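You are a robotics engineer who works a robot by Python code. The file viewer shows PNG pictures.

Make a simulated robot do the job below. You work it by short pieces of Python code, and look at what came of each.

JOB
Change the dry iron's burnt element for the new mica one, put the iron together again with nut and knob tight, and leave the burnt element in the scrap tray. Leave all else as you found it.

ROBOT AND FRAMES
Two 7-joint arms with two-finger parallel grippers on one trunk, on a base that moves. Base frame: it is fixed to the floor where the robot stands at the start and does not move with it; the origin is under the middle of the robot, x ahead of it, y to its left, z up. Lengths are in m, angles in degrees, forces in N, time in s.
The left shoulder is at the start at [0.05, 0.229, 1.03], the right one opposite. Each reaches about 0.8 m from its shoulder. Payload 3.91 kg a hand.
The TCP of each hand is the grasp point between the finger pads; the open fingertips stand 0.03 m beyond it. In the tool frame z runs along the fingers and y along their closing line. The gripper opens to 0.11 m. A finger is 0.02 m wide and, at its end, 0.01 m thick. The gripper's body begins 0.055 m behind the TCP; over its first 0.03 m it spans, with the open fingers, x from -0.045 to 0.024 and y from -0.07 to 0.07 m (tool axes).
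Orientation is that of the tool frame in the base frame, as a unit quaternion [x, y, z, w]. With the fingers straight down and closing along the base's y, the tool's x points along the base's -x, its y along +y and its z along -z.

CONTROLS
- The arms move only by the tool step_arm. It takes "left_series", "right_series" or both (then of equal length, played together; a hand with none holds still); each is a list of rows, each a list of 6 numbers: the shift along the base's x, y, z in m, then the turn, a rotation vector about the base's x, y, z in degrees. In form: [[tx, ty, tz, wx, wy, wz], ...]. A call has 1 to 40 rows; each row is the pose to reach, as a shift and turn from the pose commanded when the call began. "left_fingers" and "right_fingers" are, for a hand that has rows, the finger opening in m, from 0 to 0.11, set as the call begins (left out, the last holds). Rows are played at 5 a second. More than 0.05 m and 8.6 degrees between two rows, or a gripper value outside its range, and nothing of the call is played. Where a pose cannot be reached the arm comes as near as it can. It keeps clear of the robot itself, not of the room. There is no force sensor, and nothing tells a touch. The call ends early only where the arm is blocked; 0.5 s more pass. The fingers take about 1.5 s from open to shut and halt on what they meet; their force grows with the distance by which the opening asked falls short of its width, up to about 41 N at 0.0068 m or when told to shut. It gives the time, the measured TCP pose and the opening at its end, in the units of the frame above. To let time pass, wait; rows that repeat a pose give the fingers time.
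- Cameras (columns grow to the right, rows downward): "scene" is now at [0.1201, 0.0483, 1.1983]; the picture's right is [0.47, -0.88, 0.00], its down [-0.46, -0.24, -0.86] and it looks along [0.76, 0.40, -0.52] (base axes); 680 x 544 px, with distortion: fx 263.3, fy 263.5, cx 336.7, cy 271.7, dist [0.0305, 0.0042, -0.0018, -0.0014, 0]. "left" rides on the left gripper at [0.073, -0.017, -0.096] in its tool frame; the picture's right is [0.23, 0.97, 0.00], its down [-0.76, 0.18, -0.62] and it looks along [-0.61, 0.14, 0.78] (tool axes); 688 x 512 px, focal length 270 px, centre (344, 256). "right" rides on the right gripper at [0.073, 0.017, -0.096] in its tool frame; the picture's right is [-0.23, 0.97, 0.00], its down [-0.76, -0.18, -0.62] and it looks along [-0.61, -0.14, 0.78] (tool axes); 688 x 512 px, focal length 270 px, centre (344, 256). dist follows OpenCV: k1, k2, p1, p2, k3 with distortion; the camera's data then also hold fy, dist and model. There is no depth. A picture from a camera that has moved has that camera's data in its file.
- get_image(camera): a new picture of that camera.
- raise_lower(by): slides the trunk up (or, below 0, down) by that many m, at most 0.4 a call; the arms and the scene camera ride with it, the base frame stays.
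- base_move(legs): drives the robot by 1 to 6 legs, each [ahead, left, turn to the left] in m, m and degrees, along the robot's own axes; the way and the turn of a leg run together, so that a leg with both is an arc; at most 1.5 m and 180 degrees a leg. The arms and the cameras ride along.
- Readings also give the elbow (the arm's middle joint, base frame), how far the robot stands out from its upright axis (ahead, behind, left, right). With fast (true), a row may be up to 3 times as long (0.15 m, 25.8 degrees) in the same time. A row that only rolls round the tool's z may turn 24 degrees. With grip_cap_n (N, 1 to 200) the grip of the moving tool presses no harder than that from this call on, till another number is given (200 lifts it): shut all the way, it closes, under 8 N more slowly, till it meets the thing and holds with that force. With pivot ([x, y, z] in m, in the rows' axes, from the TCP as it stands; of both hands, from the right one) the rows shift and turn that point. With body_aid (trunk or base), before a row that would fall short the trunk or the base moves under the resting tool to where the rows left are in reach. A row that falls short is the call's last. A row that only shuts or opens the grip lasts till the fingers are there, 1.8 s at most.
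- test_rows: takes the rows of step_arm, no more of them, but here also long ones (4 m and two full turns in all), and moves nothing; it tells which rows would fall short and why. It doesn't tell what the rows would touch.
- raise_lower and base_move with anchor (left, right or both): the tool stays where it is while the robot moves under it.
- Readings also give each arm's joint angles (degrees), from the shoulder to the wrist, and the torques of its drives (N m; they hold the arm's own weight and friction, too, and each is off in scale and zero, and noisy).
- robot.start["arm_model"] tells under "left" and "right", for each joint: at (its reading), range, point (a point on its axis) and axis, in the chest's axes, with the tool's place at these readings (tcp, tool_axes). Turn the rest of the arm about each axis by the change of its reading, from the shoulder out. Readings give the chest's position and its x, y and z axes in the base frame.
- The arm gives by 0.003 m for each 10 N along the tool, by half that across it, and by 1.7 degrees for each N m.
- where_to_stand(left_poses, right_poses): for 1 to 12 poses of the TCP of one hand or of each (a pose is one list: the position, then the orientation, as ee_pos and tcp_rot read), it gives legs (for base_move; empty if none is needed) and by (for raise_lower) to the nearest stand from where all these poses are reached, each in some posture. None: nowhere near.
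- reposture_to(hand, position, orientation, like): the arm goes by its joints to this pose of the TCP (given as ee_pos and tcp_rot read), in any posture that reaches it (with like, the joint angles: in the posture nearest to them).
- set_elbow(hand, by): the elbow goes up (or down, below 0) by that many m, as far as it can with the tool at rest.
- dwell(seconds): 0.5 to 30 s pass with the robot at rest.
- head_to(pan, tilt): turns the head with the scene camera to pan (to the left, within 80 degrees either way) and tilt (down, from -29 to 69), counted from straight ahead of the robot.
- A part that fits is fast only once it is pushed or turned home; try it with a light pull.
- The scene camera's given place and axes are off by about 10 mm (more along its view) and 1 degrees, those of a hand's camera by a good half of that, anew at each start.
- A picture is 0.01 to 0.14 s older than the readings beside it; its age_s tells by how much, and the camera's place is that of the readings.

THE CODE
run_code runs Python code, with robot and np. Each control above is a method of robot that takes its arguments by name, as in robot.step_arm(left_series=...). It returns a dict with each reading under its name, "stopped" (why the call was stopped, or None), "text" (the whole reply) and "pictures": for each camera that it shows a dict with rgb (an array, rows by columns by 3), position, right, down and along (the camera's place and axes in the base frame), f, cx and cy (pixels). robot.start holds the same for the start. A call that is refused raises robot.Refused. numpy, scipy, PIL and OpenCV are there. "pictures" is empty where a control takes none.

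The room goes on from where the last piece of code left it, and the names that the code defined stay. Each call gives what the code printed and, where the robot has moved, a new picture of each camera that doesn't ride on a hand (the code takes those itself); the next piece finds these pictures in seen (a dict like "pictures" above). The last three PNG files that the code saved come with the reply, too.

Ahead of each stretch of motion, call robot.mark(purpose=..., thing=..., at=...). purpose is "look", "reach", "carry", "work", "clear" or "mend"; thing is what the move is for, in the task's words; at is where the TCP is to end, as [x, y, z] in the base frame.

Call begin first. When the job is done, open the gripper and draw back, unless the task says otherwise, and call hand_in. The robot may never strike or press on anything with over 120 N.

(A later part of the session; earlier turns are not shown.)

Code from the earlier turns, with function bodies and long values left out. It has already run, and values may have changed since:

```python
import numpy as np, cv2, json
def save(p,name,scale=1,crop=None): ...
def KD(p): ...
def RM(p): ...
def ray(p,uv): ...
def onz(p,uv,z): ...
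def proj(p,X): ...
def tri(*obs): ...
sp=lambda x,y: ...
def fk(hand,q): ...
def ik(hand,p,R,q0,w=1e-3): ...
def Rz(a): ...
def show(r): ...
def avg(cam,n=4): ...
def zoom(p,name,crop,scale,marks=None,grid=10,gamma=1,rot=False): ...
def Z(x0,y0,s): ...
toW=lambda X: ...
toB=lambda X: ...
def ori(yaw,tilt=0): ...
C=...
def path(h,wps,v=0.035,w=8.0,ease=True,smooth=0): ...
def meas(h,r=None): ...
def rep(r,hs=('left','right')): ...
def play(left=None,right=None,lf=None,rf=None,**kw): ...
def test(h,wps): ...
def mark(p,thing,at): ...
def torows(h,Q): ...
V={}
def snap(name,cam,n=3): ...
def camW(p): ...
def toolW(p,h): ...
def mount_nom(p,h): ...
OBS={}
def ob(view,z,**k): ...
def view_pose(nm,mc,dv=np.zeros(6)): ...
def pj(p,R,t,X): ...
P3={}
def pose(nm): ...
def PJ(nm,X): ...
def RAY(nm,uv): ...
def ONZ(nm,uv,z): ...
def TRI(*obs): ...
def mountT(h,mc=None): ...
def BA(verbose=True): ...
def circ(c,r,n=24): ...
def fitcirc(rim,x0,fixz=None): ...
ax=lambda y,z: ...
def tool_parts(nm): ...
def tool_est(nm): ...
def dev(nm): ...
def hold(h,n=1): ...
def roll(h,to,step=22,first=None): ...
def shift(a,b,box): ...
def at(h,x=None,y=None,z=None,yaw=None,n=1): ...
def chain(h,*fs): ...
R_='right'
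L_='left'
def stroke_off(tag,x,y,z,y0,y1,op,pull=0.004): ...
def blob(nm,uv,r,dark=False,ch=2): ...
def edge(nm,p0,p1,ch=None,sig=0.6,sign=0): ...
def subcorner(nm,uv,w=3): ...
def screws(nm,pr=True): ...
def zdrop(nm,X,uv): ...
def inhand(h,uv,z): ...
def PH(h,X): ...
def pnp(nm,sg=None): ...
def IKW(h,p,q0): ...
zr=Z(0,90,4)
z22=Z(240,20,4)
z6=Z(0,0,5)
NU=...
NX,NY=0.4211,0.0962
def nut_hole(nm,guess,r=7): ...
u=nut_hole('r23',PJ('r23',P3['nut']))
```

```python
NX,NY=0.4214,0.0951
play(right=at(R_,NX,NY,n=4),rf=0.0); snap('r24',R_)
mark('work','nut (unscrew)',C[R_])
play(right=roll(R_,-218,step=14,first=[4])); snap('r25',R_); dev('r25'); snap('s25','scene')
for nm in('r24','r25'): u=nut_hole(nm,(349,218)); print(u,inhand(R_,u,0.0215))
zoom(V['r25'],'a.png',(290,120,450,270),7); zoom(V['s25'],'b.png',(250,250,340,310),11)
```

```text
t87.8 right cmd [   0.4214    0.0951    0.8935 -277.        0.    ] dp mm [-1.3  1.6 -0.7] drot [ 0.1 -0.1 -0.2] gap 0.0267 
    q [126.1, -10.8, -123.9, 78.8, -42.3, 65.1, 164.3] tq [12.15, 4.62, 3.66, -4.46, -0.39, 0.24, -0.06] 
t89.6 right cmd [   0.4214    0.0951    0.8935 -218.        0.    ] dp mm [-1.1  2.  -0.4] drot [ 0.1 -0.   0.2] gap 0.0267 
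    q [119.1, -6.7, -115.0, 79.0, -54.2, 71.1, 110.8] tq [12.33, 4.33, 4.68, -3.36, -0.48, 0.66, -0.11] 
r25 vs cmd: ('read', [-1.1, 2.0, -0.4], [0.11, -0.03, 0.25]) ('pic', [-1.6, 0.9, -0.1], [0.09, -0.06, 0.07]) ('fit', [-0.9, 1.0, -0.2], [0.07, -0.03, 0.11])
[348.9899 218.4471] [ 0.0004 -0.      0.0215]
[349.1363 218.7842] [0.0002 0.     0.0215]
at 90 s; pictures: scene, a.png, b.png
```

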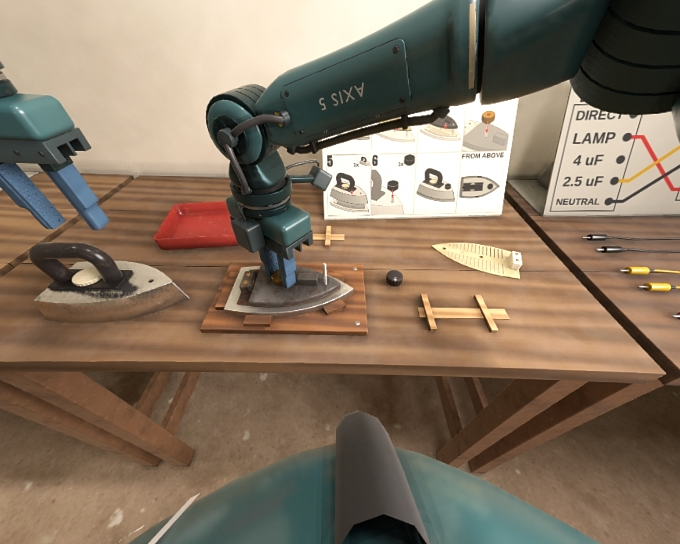

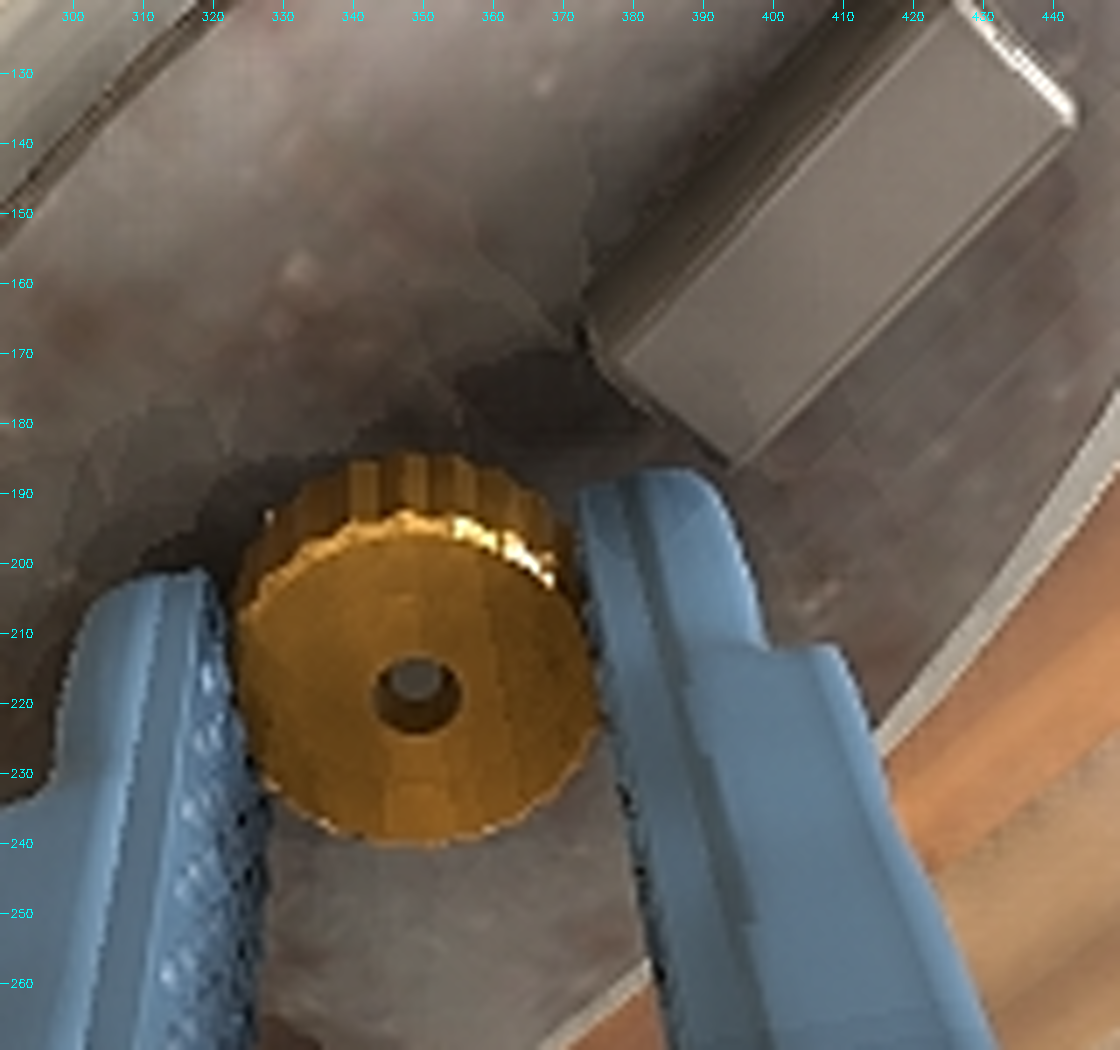

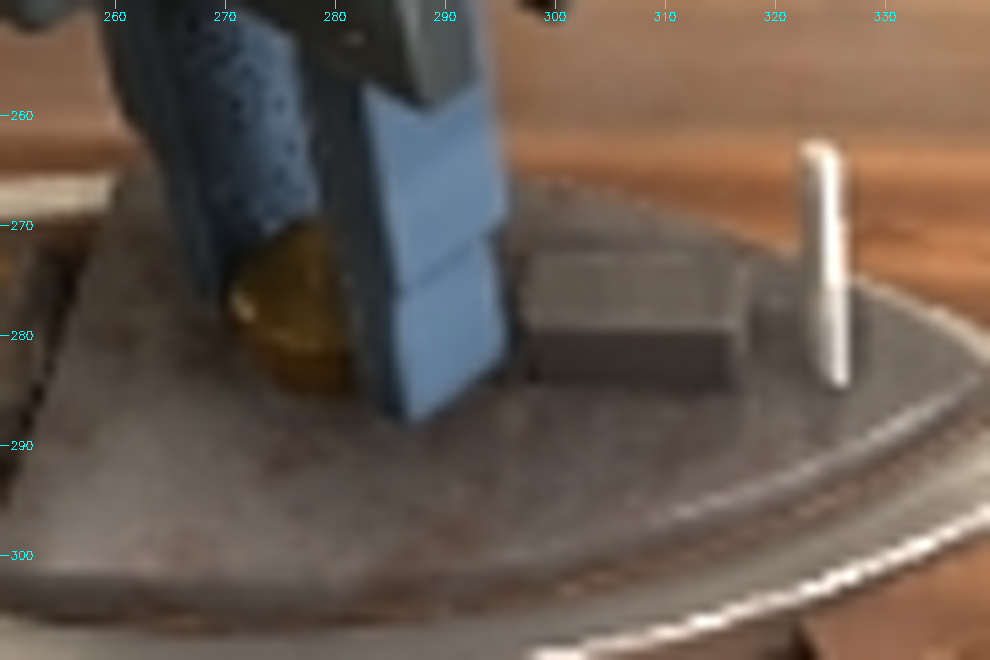

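```python
z25=Z(290,120,7)
for u in[(733,467),(625,362)]: X=inhand(R_,z25(*u),0.0233);print(X,np.hypot(X[0],X[1]))
play(right=roll(R_,-203,step=4)); snap('r26',R_); dev('r26')
zoom(V['r26'],'a.png',(290,120,450,270),7)
```

```text
[0.0121 0.0254 0.0233] 0.02814962573888712
[0.0214 0.0191 0.0233] 0.028645369383287655
t91.0 right cmd [   0.4214    0.0951    0.8935 -203.        0.    ] dp mm [-1.1  1.9 -0.3] drot [ 0.2 -0.1  0.2] gap 0.0267 
    q [117.5, -6.0, -113.0, 79.0, -56.7, 72.6, 96.9] tq [13.06, 4.39, 5.29, -3.17, -0.37, 0.76, -0.1] 
r26 vs cmd: ('read', [-1.1, 1.9, -0.3], [0.21, -0.14, 0.2]) ('pic', [-1.1, 1.6, 0.5], [0.18, -0.04, 0.18]) ('fit', [-0.7, 1.1, 0.1], [0.13, -0.06, 0.13])
at 91 s; pictures: scene, a.png
```

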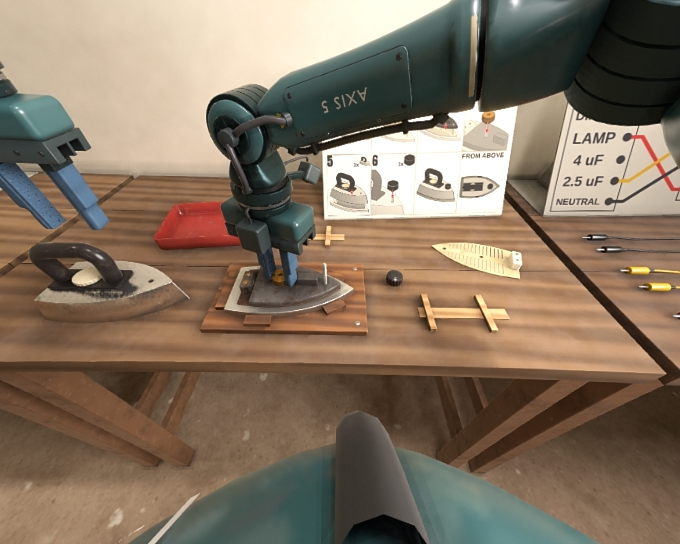

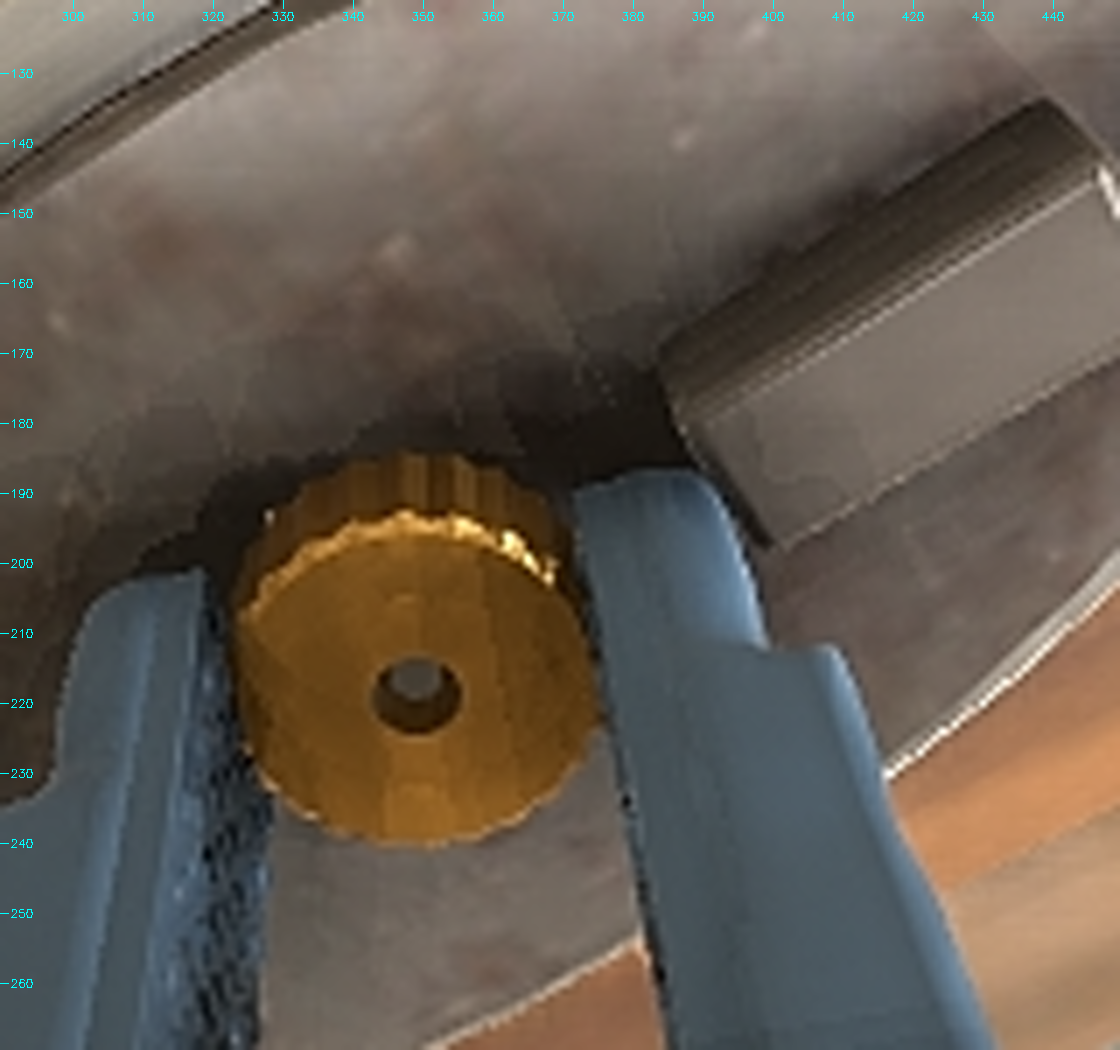

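```python
NX,NY=0.4208,0.0958
play(right=chain(R_,lambda:at(R_,NX,NY,0.894,-196),lambda:roll(R_,60,step=23.5))); snap('r27',R_); dev('r27')
def windback(z,y0,op=0.037,up=0.009):
    d=np.sign(y0-C[R_][3]); ya=C[R_][3]
    return play(right=chain(R_,lambda:at(R_,NX,NY,z,n=2),lambda:at(R_,z=z+up*0.6),lambda:at(R_,z=z+up),lambda:roll(R_,y0-d*14,step=23.5),lambda:at(R_,z=z+up*0.5,yaw=y0-d*7),lambda:at(R_,z=z,yaw=y0)),rf=op)
def nutpos(nm,ztop):
    z=V[nm]['C'][R_][2]-ztop; u=nut_hole(nm,PH(R_,[0,0,z])); X=inhand(R_,u,z); R,_=tool_est(nm); print(nm,'hole px',u.round(1),'tool mm',(X[:2]*1000).round(1),'W mm',((R@np.r_[X[:2],0])[:2]*1000).round(1)); return (R@np.r_[X[:2],0])[:2]
nutpos('r27',0.873)
windback(0.8952,-280); snap('r28',R_); d=nutpos('r28',0.873); dev('r28')
zoom(V['r28'],'a.png',(270,70,430,290),5)
```

```text
t93.9 right cmd [ 0.4208  0.0958  0.894  60.      0.    ] dp mm [ 0.5  0.3 -0.3] drot [ 0.1 -0.2  0.1] gap 0.0267 
    q [99.6, -2.2, -91.1, 79.0, -80.5, 90.3, -159.0] tq [12.85, 1.45, 6.33, -1.28, -0.04, 0.72, -0.11] 
r27 vs cmd: ('read', [0.5, 0.3, -0.3], [0.13, -0.19, 0.15]) ('pic', [1.1, 1.0, -0.3], [0.14, -0.29, 0.09]) ('fit', [0.5, 0.4, -0.2], [0.09, -0.16, 0.08])
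r27 hole px [349.  218.9] tool mm [ 0.4 -0. ] W mm [-0.2 -0.4]
t98.5 right cmd [   0.4208    0.0958    0.8952 -280.        0.    ] dp mm [ 0.2  0.4 -1.1] drot [-0.1 -0.1 -0.3] gap 0.0368 
    q [126.5, -11.1, -124.4, 78.9, -41.5, 64.7, 167.1] tq [12.3, 3.49, 4.09, -3.89, 0.01, 0.01, -0.04] 
r28 hole px [348.7 218.4] tool mm [ 0.  -0.2] W mm [ 0.2 -0.1]
r28 vs cmd: ('read', [0.2, 0.4, -1.1], [-0.08, -0.08, -0.25]) ('pic', [-0.2, 1.6, -0.0], [-0.03, -0.18, -0.33]) ('fit', [0.0, 0.7, -0.4], [-0.04, -0.09, -0.2])
at 98 s; pictures: scene, a.png
```

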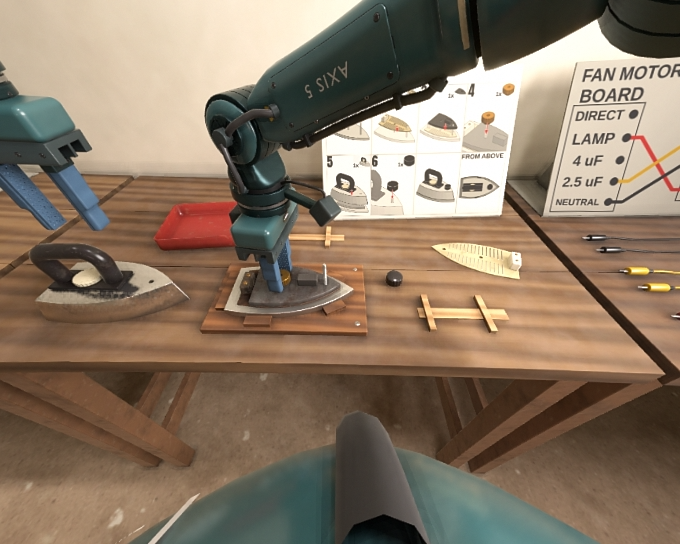

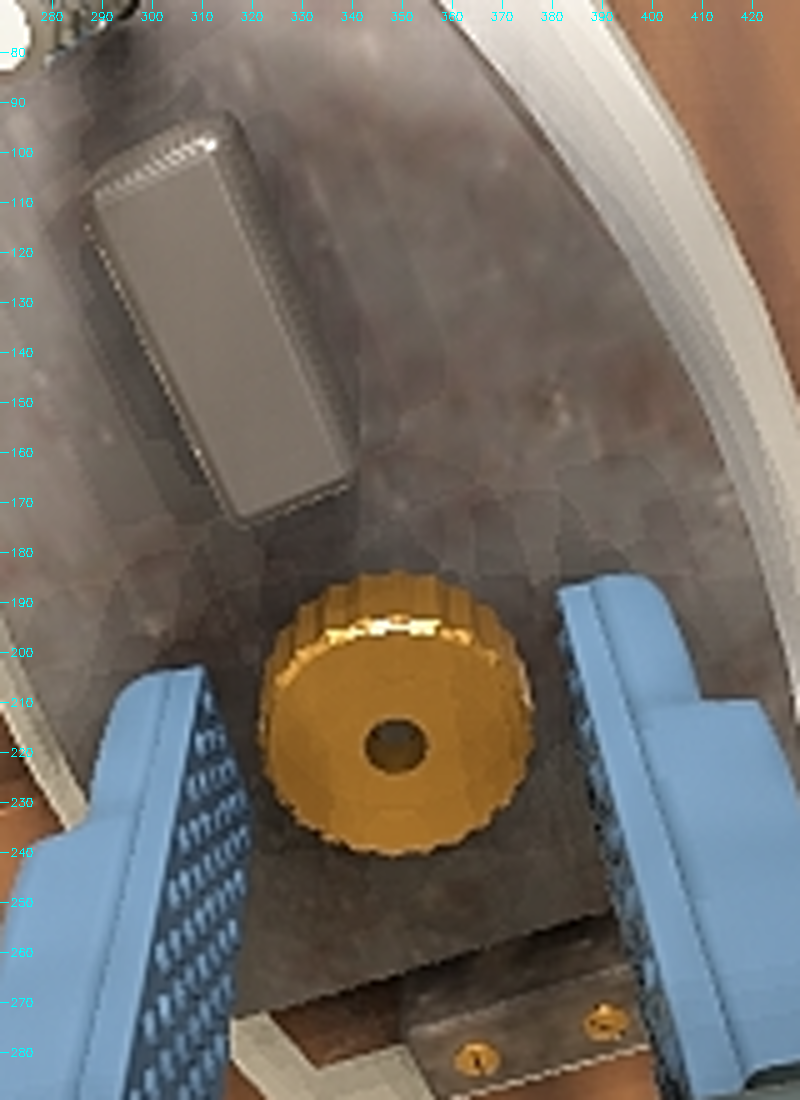

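```python
def nut_stroke(tag,z,y1=64,pull=0.004):
    r=play(right=chain(R_,lambda:hold(R_,3),lambda:at(R_,z=z+0.0007),lambda:roll(R_,y1,step=23.5),lambda:at(R_,z=z+pull)),rf=0.0); snap(tag,R_); dev(tag)
    P=tool_parts(tag); return (P[1][1][2]+P[2][1][2])/2-P[0][1][2]
print(nut_stroke('r29',0.8952))
zoom(V['r29'],'a.png',(270,70,430,290),4)
```

```text
t103.1 right cmd [ 0.4208  0.0958  0.8992 64.      0.    ] dp mm [-0.  -0.1 -3.4] drot [ 0.1 -0.1  0.1] gap 0.0261 
    q [99.7, -2.3, -91.1, 78.9, -80.4, 90.5, -162.9] tq [15.97, 0.89, 8.77, -0.22, 0.38, 0.44, 0.02] 
r29 vs cmd: ('read', [-0.0, -0.1, -3.4], [0.07, -0.09, 0.09]) ('pic', [0.4, 0.0, -3.4], [-0.04, -0.07, -0.02]) ('fit', [0.1, -0.0, -2.3], [0.01, -0.06, 0.03])
-0.0033900653538890824
at 103 s; pictures: scene, a.png
```

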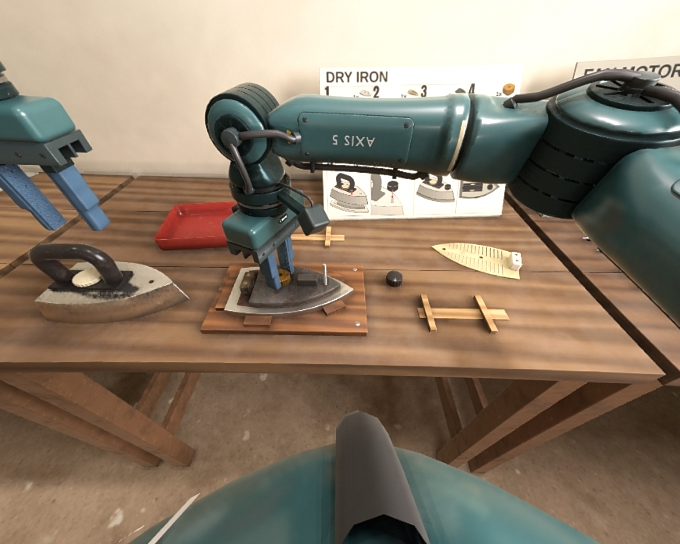

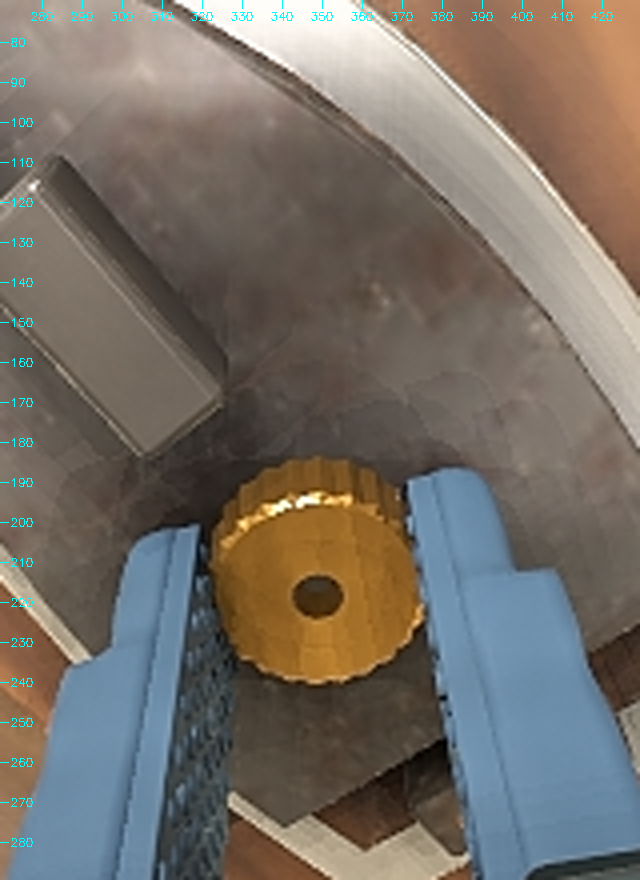

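```python
tot=337+344
for i,z in enumerate((0.8962,0.8971,0.8981)):
    windback(z,-280,up=0.008); snap(f'r3{i}a',R_,1); d=nutpos(f'r3{i}a',z-0.0222)
    if np.linalg.norm(d)>0.0012: print('off centre'); break
    e=nut_stroke(f'r3{i}',z,66); tot+=346; print('total',tot,'dz',e); nutpos(f'r3{i}',z+0.004-0.0222)
    if e>-0.0016: print('free?'); break
zoom(V[f'r3{i}'],'a.png',(270,70,430,290),4)
```

```text
t107.9 right cmd [   0.4208    0.0958    0.8962 -280.        0.    ] dp mm [-0.7  0.5 -0.1] drot [ 0.1  0.1 -0.3] gap 0.0369 
    q [127.1, -11.2, -124.9, 78.8, -40.4, 64.6, 166.4] tq [12.25, 4.0, 4.3, -3.81, -0.07, 0.14, -0.09] 
r30a hole px [348.2 218.7] tool mm [-0.  -0.5] W mm [ 0.5 -0. ]
t112.5 right cmd [ 0.4208  0.0958  0.9002 66.      0.    ] dp mm [-0.8  0.  -2.3] drot [-0.2  0.3 -0.2] gap 0.0268 
    q [100.3, -2.4, -91.3, 78.5, -79.4, 90.6, -165.0] tq [16.24, 1.49, 8.64, -0.99, 0.0, 0.26, -0.06] 
r30 vs cmd: ('read', [-0.8, 0.0, -2.3], [-0.21, 0.27, -0.21]) ('pic', [1.4, -0.3, -2.5], [-0.27, 0.19, -0.22]) ('fit', [0.2, -0.1, -1.6], [-0.16, 0.15, -0.15])
total 1027 dz -0.002411556065947007
r30 hole px [349.2 218.8] tool mm [-0.2 -0. ] W mm [0.1 0.2]
t117.4 right cmd [   0.4208    0.0958    0.8971 -280.        0.    ] dp mm [-0.4  1.2  0.5] drot [0.2 0.2 0.1] gap 0.0367 
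    q [127.8, -11.4, -125.4, 78.8, -39.4, 64.5, 165.5] tq [12.38, 4.39, 4.53, -4.29, -0.05, 0.13, -0.09] 
r31a hole px [349.4 218.3] tool mm [0.  0.2] W mm [-0.2  0. ]
t122.1 right cmd [ 0.4208  0.0958  0.9011 66.      0.    ] dp mm [-0.1  0.3 -2.8] drot [-0.1  0.3  0. ] gap 0.0263 
    q [100.5, -2.4, -91.2, 78.4, -79.2, 90.7, -165.3] tq [15.03, 0.77, 8.06, -0.85, -0.13, -0.45, -0.01] 
r31 vs cmd: ('read', [-0.1, 0.3, -2.8], [-0.12, 0.34, 0.04]) ('pic', [-0.0, -0.6, -2.5], [-0.16, 0.24, 0.04]) ('fit', [-0.0, -0.1, -1.8], [-0.09, 0.19, 0.03])
total 1373 dz -0.002630002648777774
r31 hole px [349.2 218. ] tool mm [0.3 0.1] W mm [-0.2 -0.2]
t126.9 right cmd [   0.4208    0.0958    0.8981 -280.        0.    ] dp mm [-1.9  2.3  1.7] drot [-0.1  0.1  0.2] gap 0.0372 
    q [128.4, -12.1, -126.2, 78.6, -38.0, 64.2, 164.8] tq [11.87, 4.62, 3.88, -3.91, -0.16, -0.02, -0.08] 
r32a hole px [347.9 216.7] tool mm [ 1.2 -0.4] W mm [ 0.2 -1.2]
off centre
Traceback (most recent call last):
  File "code49", line 8, in <module>
    zoom(V[f'r3{i}'],'a.png',(270,70,430,290),4)
         ~^^^^^^^^^^
KeyError: 'r32'
at 127 s; pictures: scene
```

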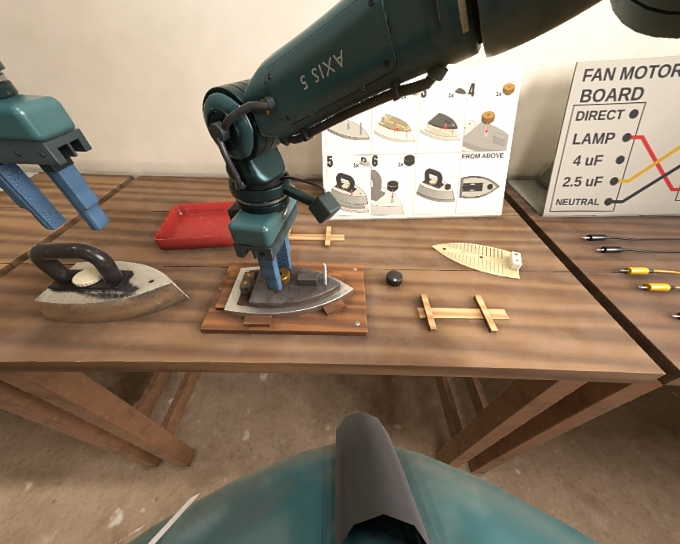

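```python
z=0.8978
r=play(right=chain(R_,lambda:at(R_,0.4209,0.0948,z,n=3),lambda:at(R_,0.4208,0.0955,z+0.0009),lambda:roll(R_,66,step=23.5),lambda:at(R_,z=z+0.0045)),rf=0.0); snap('r32',R_); dev('r32'); nutpos('r32',z+0.0045-0.0222)
zoom(V['r32'],'a.png',(270,70,430,290),4)
```

```text
t131.5 right cmd [ 0.4208  0.0955  0.9023 66.      0.    ] dp mm [-0.6  0.3 -0.4] drot [0.1 0.1 0. ] gap 0.0272 
    q [100.7, -2.2, -91.0, 78.6, -79.1, 90.7, -165.3] tq [13.76, 0.68, 6.9, -1.12, 0.13, 0.18, 0.0] 
r32 vs cmd: ('read', [-0.6, 0.3, -0.4], [0.09, 0.07, 0.04]) ('pic', [0.0, 0.3, -0.2], [0.13, 0.13, 0.13]) ('fit', [-0.2, 0.2, -0.2], [0.07, 0.07, 0.06])
r32 hole px [349.  218.3] tool mm [ 0.1 -0.1] W mm [ 0.  -0.1]
at 132 s; pictures: scene, a.png
```

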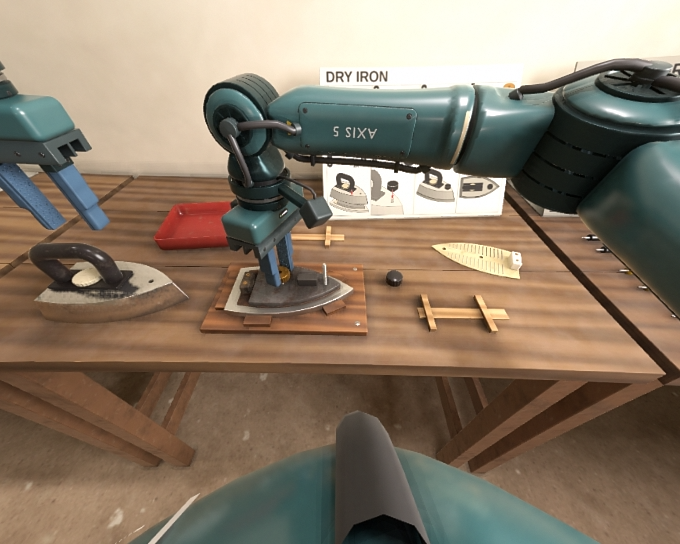

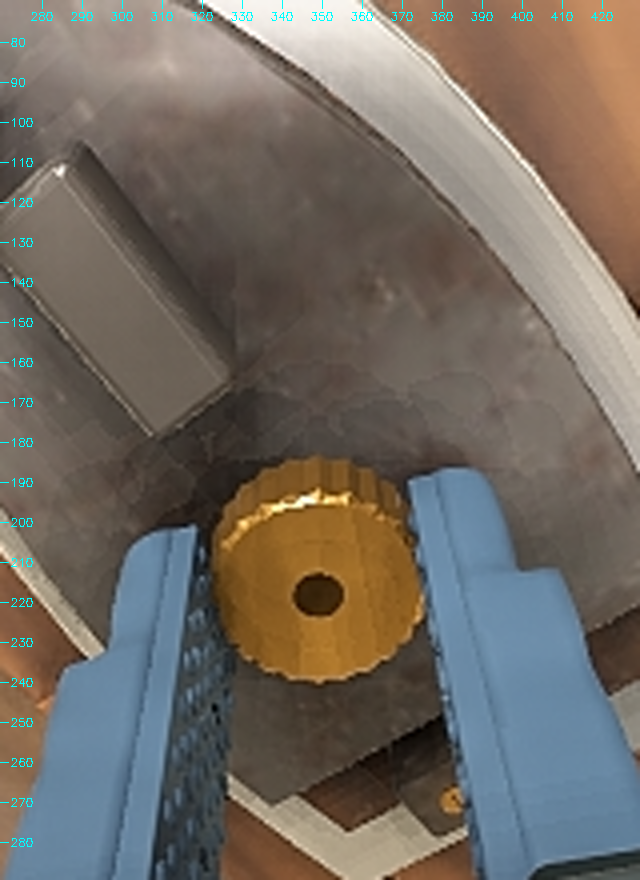

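```python
NR=(0.385,-0.082)
mark('carry','nut',(NR[0],NR[1],0.858))
play(right=path(R_,[(0.4208,0.0955,0.918,66),(0.418,0.085,0.955,50),(0.395,-0.02,0.95,-30),(NR[0],NR[1],0.90,-92),(NR[0],NR[1],0.868,-100),(NR[0],NR[1],0.857,-100)],v=[0.008,0.02,0.03,0.025,0.014,0.005],smooth=1)); snap('r33',R_); dev('r33'); snap('s33','scene'); snap('l7',L_)
nutpos('r33',0.857-0.0222)
zoom(V['s33'],'a.png',(230,250,410,345),7); zoom(V['l7'],'b.png',(0,0,230,210),5)
```

```text
t137.3 right cmd [   0.385   -0.082    0.857 -100.       0.   ] dp mm [-1.3  1.6  0.8] drot [ 0.2 -0.2 -0.1] gap 0.0272 
    q [111.4, 29.0, -110.2, 113.9, -76.3, 74.0, -0.3] tq [10.18, -0.06, 5.19, -0.94, -0.3, -0.09, -0.1] 
r33 vs cmd: ('read', [-1.3, 1.6, 0.8], [0.16, -0.16, -0.09]) ('pic', [-0.1, -0.1, 1.2], [0.22, -0.1, -0.07]) ('fit', [-0.5, 0.5, 0.7], [0.13, -0.09, -0.05])
r33 hole px [349.2 218.4] tool mm [0. 0.] W mm [0. 0.]
at 137 s; pictures: scene, a.png, b.png
```

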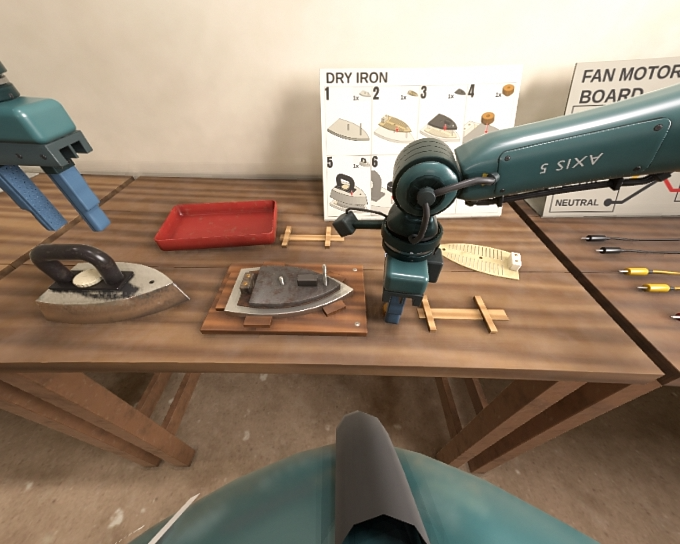

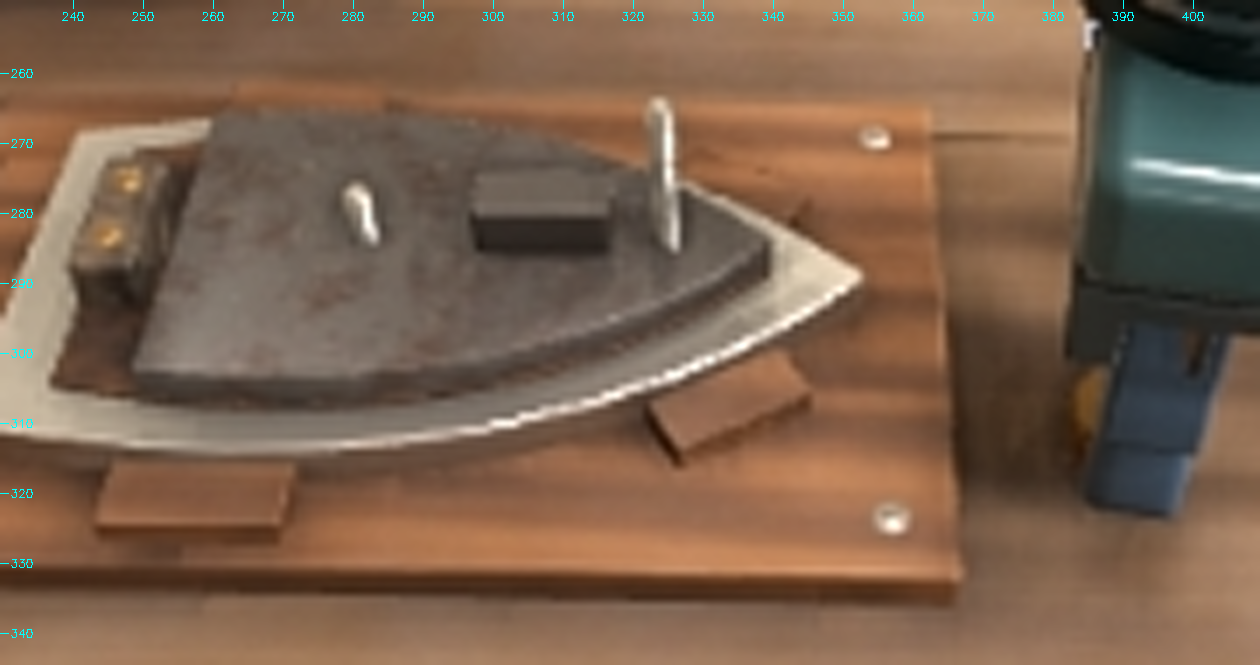

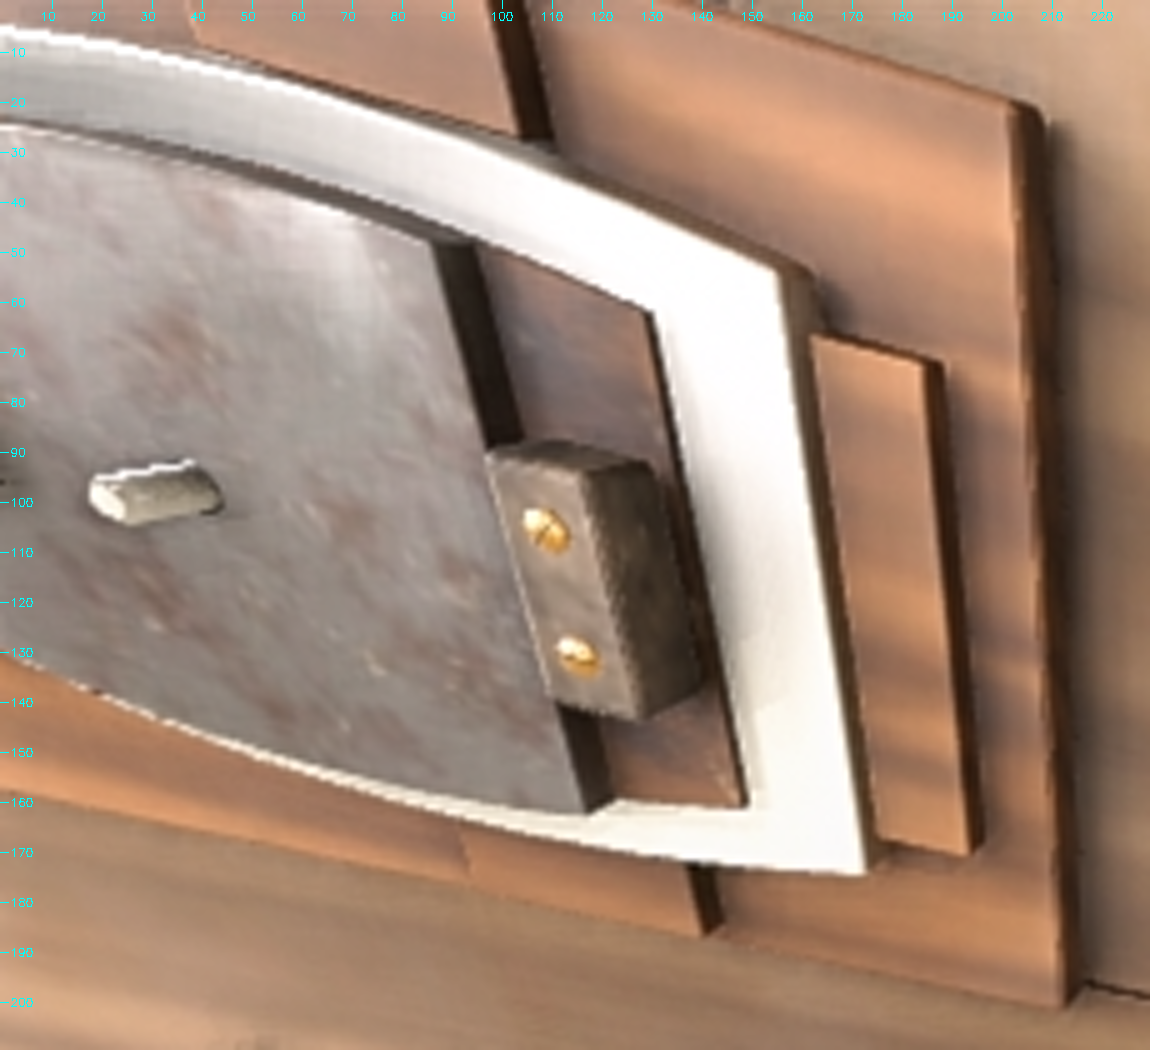

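```python
NUT_REST=np.array([0.3845,-0.0815,0.858])
PX,PY,PYAW=0.4202,0.0612,-271.1
mark('clear','nut',(NR[0],NR[1],0.90))
play(right=chain(R_,lambda:at(R_,z=0.8578,n=3),lambda:path(R_,[(NR[0],NR[1],0.885,-100),(0.39,-0.07,0.925,-125)],v=[0.015,0.025],ease=False)),rf=0.039)
mark('reach','pressure plate',(PX,PY,0.8868))
play(right=path(R_,[(0.41,0.0,0.95,-200),(PX,PY,0.945,-258),(PX,PY,0.905,PYAW)],v=[0.03,0.03,0.015],smooth=1),rf=0.028); snap('r34',R_); dev('r34'); snap('s34','scene')
zoom(V['r34'],'a.png',(240,40,470,290),4,marks=PJ('r34',[P3[k] for k in['lug_a','lug_b','lug_c','stud1','stud1_base','pl_tip','ch_f2','ch_b2']]))
```

```text
t139.6 right cmd [   0.39    -0.07     0.925 -125.       0.   ] dp mm [-0.2  1.3  1. ] drot [ 0.1  0.2 -0.2] gap 0.039 
    q [119.4, 27.0, -107.4, 109.5, -66.0, 78.8, 21.2] tq [11.6, -0.82, 6.19, -2.31, -0.15, -0.05, -0.05] 
t144.3 right cmd [   0.4202    0.0612    0.905  -271.1       0.    ] dp mm [-1.5  1.2 -0.3] drot [-0.3 -0.   0.2] gap 0.0275 
    q [130.3, -6.2, -126.4, 85.4, -40.1, 63.1, 155.9] tq [11.47, 3.92, 4.3, -3.99, -0.13, 0.03, -0.09] 
r34 vs cmd: ('read', [-1.5, 1.2, -0.3], [-0.32, -0.02, 0.23]) ('pic', [-1.3, 0.6, -1.2], [-0.24, 0.07, 0.22]) ('fit', [-0.9, 0.6, -0.5], [-0.19, 0.02, 0.15])
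at 144 s; pictures: scene, a.png
```

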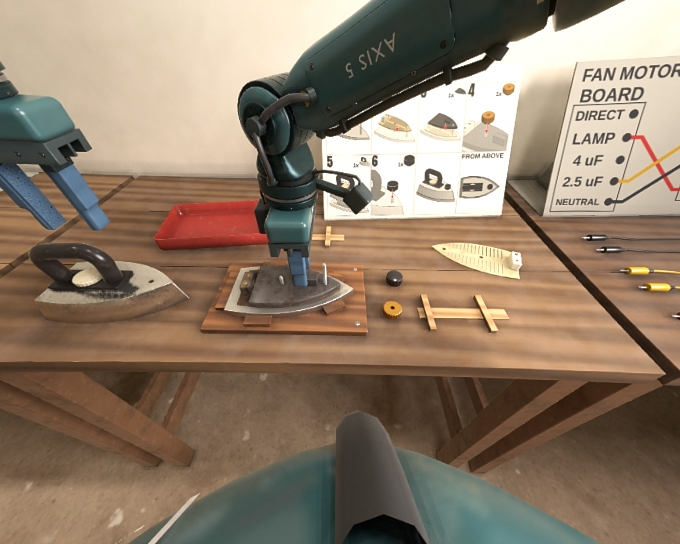

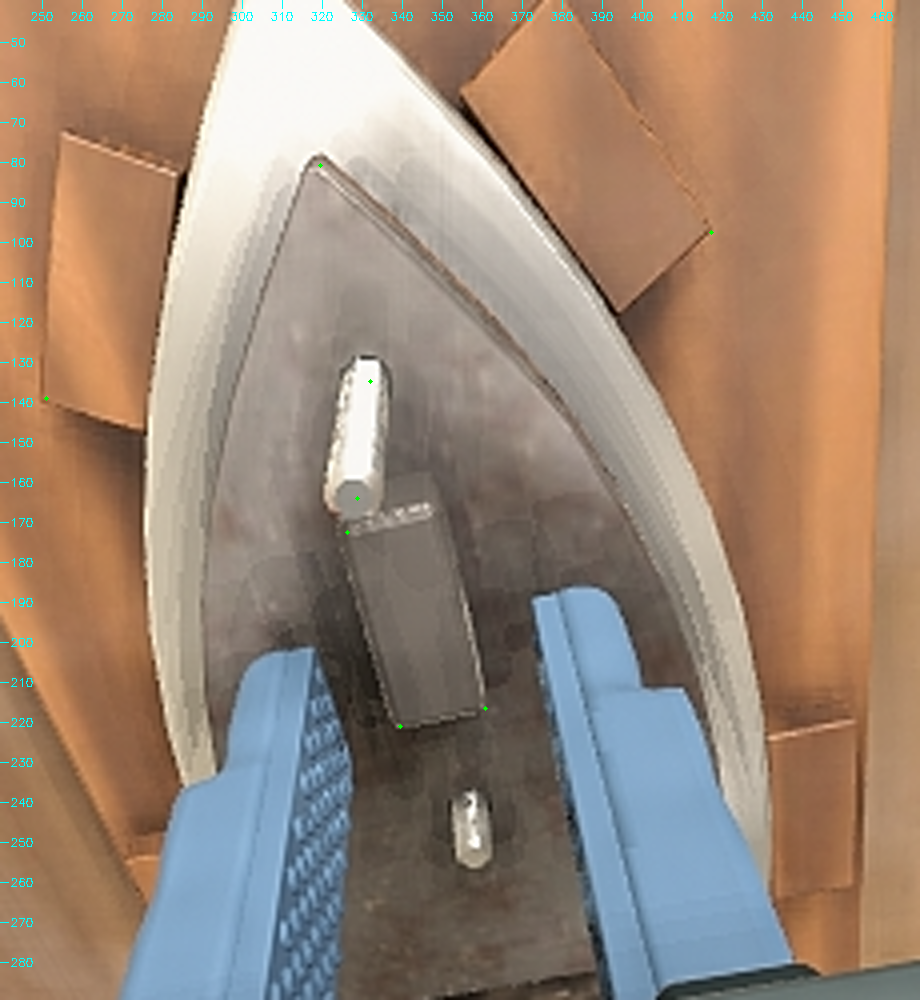

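```python
z34=Z(240,40,4)
ob('r34',z34,stud1=(353,497),lug_b=(397,729),lug_c=(485,713),ch_f2=(711,229),ch_b2=(42,398),ch_b1=(61,135),cr_f1=(854,719),cr_f2=(851,886),stud2=(474,852))
ob('l7',z6,stud2=(107,499),o_t1=(546,529),o_t2=(577,656),sole_cf=(776,269),brd_bl=(1059,1006),cr_b2=(699,933))
ob('s33',Z(230,250,7),stud2=(354,189),stud1=(657,104),scr_b=(875,137),scr_f=(891,518),o_t1=(110,235),o_t2=(129,181),ch_f1=(811,394),ch_f2=(679,454))
pnp('r34')
play(right=path(R_,[(0.4211,0.0607,0.8872,PYAW-0.2)],v=0.008)); snap('r35',R_); dev('r35')
play(right=hold(R_,1),rf=0.0); snap('r36',R_); dev('r36')
zoom(V['r35'],'a.png',(240,60,470,290),4); zoom(V['r36'],'b.png',(240,60,470,290),4)
print(shift('r35','r36',(305,90,335,120)),shift('r35','r36',(385,70,430,125)))
```

```text
r34 pnp {'stud1': [0.1, 0.4], 'lug_b': [0.3, -0.3], 'lug_c': [-0.4, -0.9], 'ch_f2': [-0.4, 0.5], 'ch_b2': [-0.2, 0.1], 'ch_b1': [0.1, -0.3], 'cr_f1': [0.7, 0.7], 'cr_f2': [-0.0, -0.5]}
r34 vs cmd: ('read', [-1.5, 1.2, -0.3], [-0.32, -0.02, 0.23]) ('pic', [-1.3, 0.6, -1.2], [-0.24, 0.07, 0.22]) ('fit', [-1.1, 1.0, -1.5], [-0.23, 0.11, 0.11])
t145.4 right cmd [   0.4211    0.0607    0.8872 -271.3       0.    ] dp mm [ 0.5  1.3 -0.6] drot [-0.1  0.1 -0.2] gap 0.0275 
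    q [128.8, -6.8, -127.7, 85.7, -40.9, 61.0, 156.5] tq [11.93, 3.06, 4.17, -3.62, -0.13, -0.03, 0.01] 
r35 vs cmd: ('read', [0.5, 1.3, -0.6], [-0.09, 0.08, -0.22]) ('pic', [0.4, -0.1, -0.6], [-0.1, 0.02, -0.11]) ('fit', [0.3, 0.4, -0.4], [-0.06, 0.03, -0.11])
t146.2 right cmd [   0.4211    0.0607    0.8872 -271.3       0.    ] dp mm [-0.6 -0.7  1.1] drot [-0.   0.2 -0.1] gap 0.0138 
    q [128.8, -6.7, -127.7, 85.9, -40.9, 61.0, 156.5] tq [11.96, 2.74, 4.74, -4.47, -0.03, -0.22, 0.0] 
r36 vs cmd: ('read', [-0.6, -0.7, 1.1], [-0.01, 0.16, -0.06]) ('pic', [-1.6, 1.1, 0.6], [-0.13, 0.11, -0.02]) ('fit', [-0.7, 0.2, 0.6], [-0.05, 0.09, -0.03])
[-0.81  3.17  0.98] [-0.63  2.74  0.99]
at 146 s; pictures: scene, a.png, b.png
```

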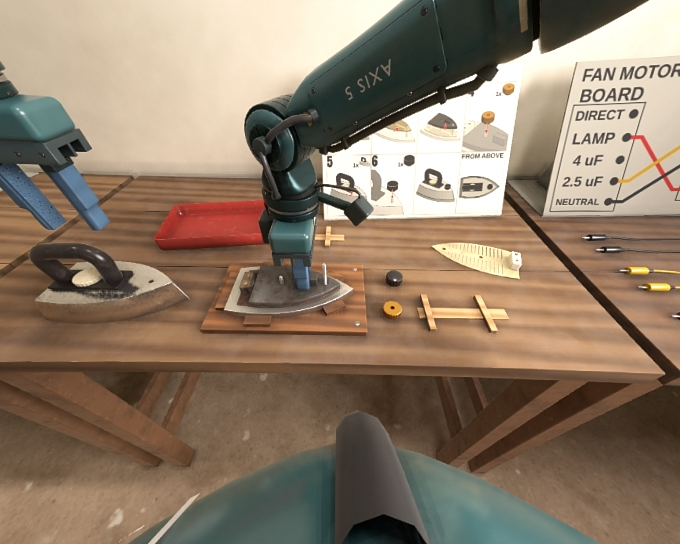

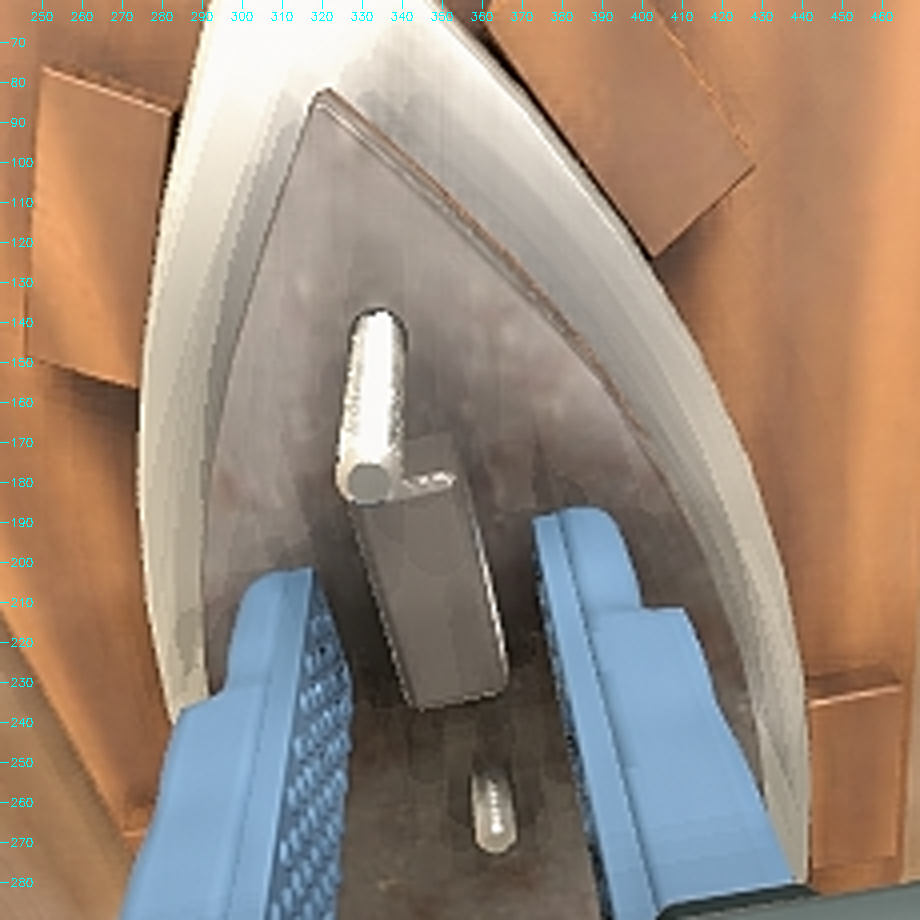

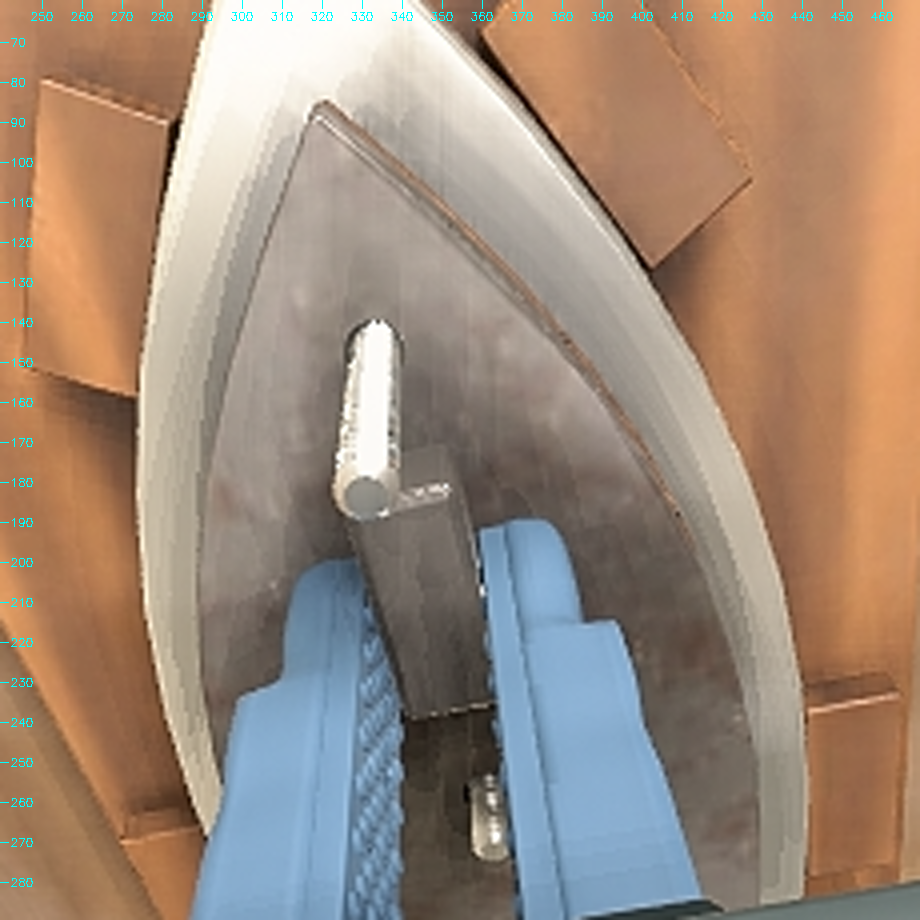

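```python
mark('carry','pressure plate',(0.385,-0.205,0.87))
play(right=path(R_,[(0.4207,0.0607,0.905,PYAW-0.1),(0.4207,0.0607,0.952,PYAW-0.1)],v=[0.005,0.009])); snap('r37',R_); dev('r37'); snap('s37','scene'); snap('l8',L_)
zoom(V['r37'],'a.png',(240,60,470,290),4); zoom(V['s37'],'b.png',(195,205,375,345),6)
print(shift('r36','r37',(312,100,335,125)))
```

```text
t148.7 right cmd [   0.4207    0.0607    0.952  -271.2       0.    ] dp mm [0.7 1.1 2.3] drot [-0.   0.2 -0.2] gap 0.0137 
    q [133.9, -4.4, -123.6, 82.7, -37.6, 69.5, 154.3] tq [13.93, 5.19, 5.47, -5.47, -0.01, -0.15, -0.01] 
r37 vs cmd: ('read', [0.7, 1.1, 2.3], [-0.01, 0.16, -0.16]) ('pic', [0.2, -0.1, 0.0], [-0.04, 0.05, -0.16]) ('fit', [0.3, 0.3, 0.8], [-0.02, 0.07, -0.11])
[0.93 0.28 0.9 ]
at 149 s; pictures: scene, a.png, b.png
```

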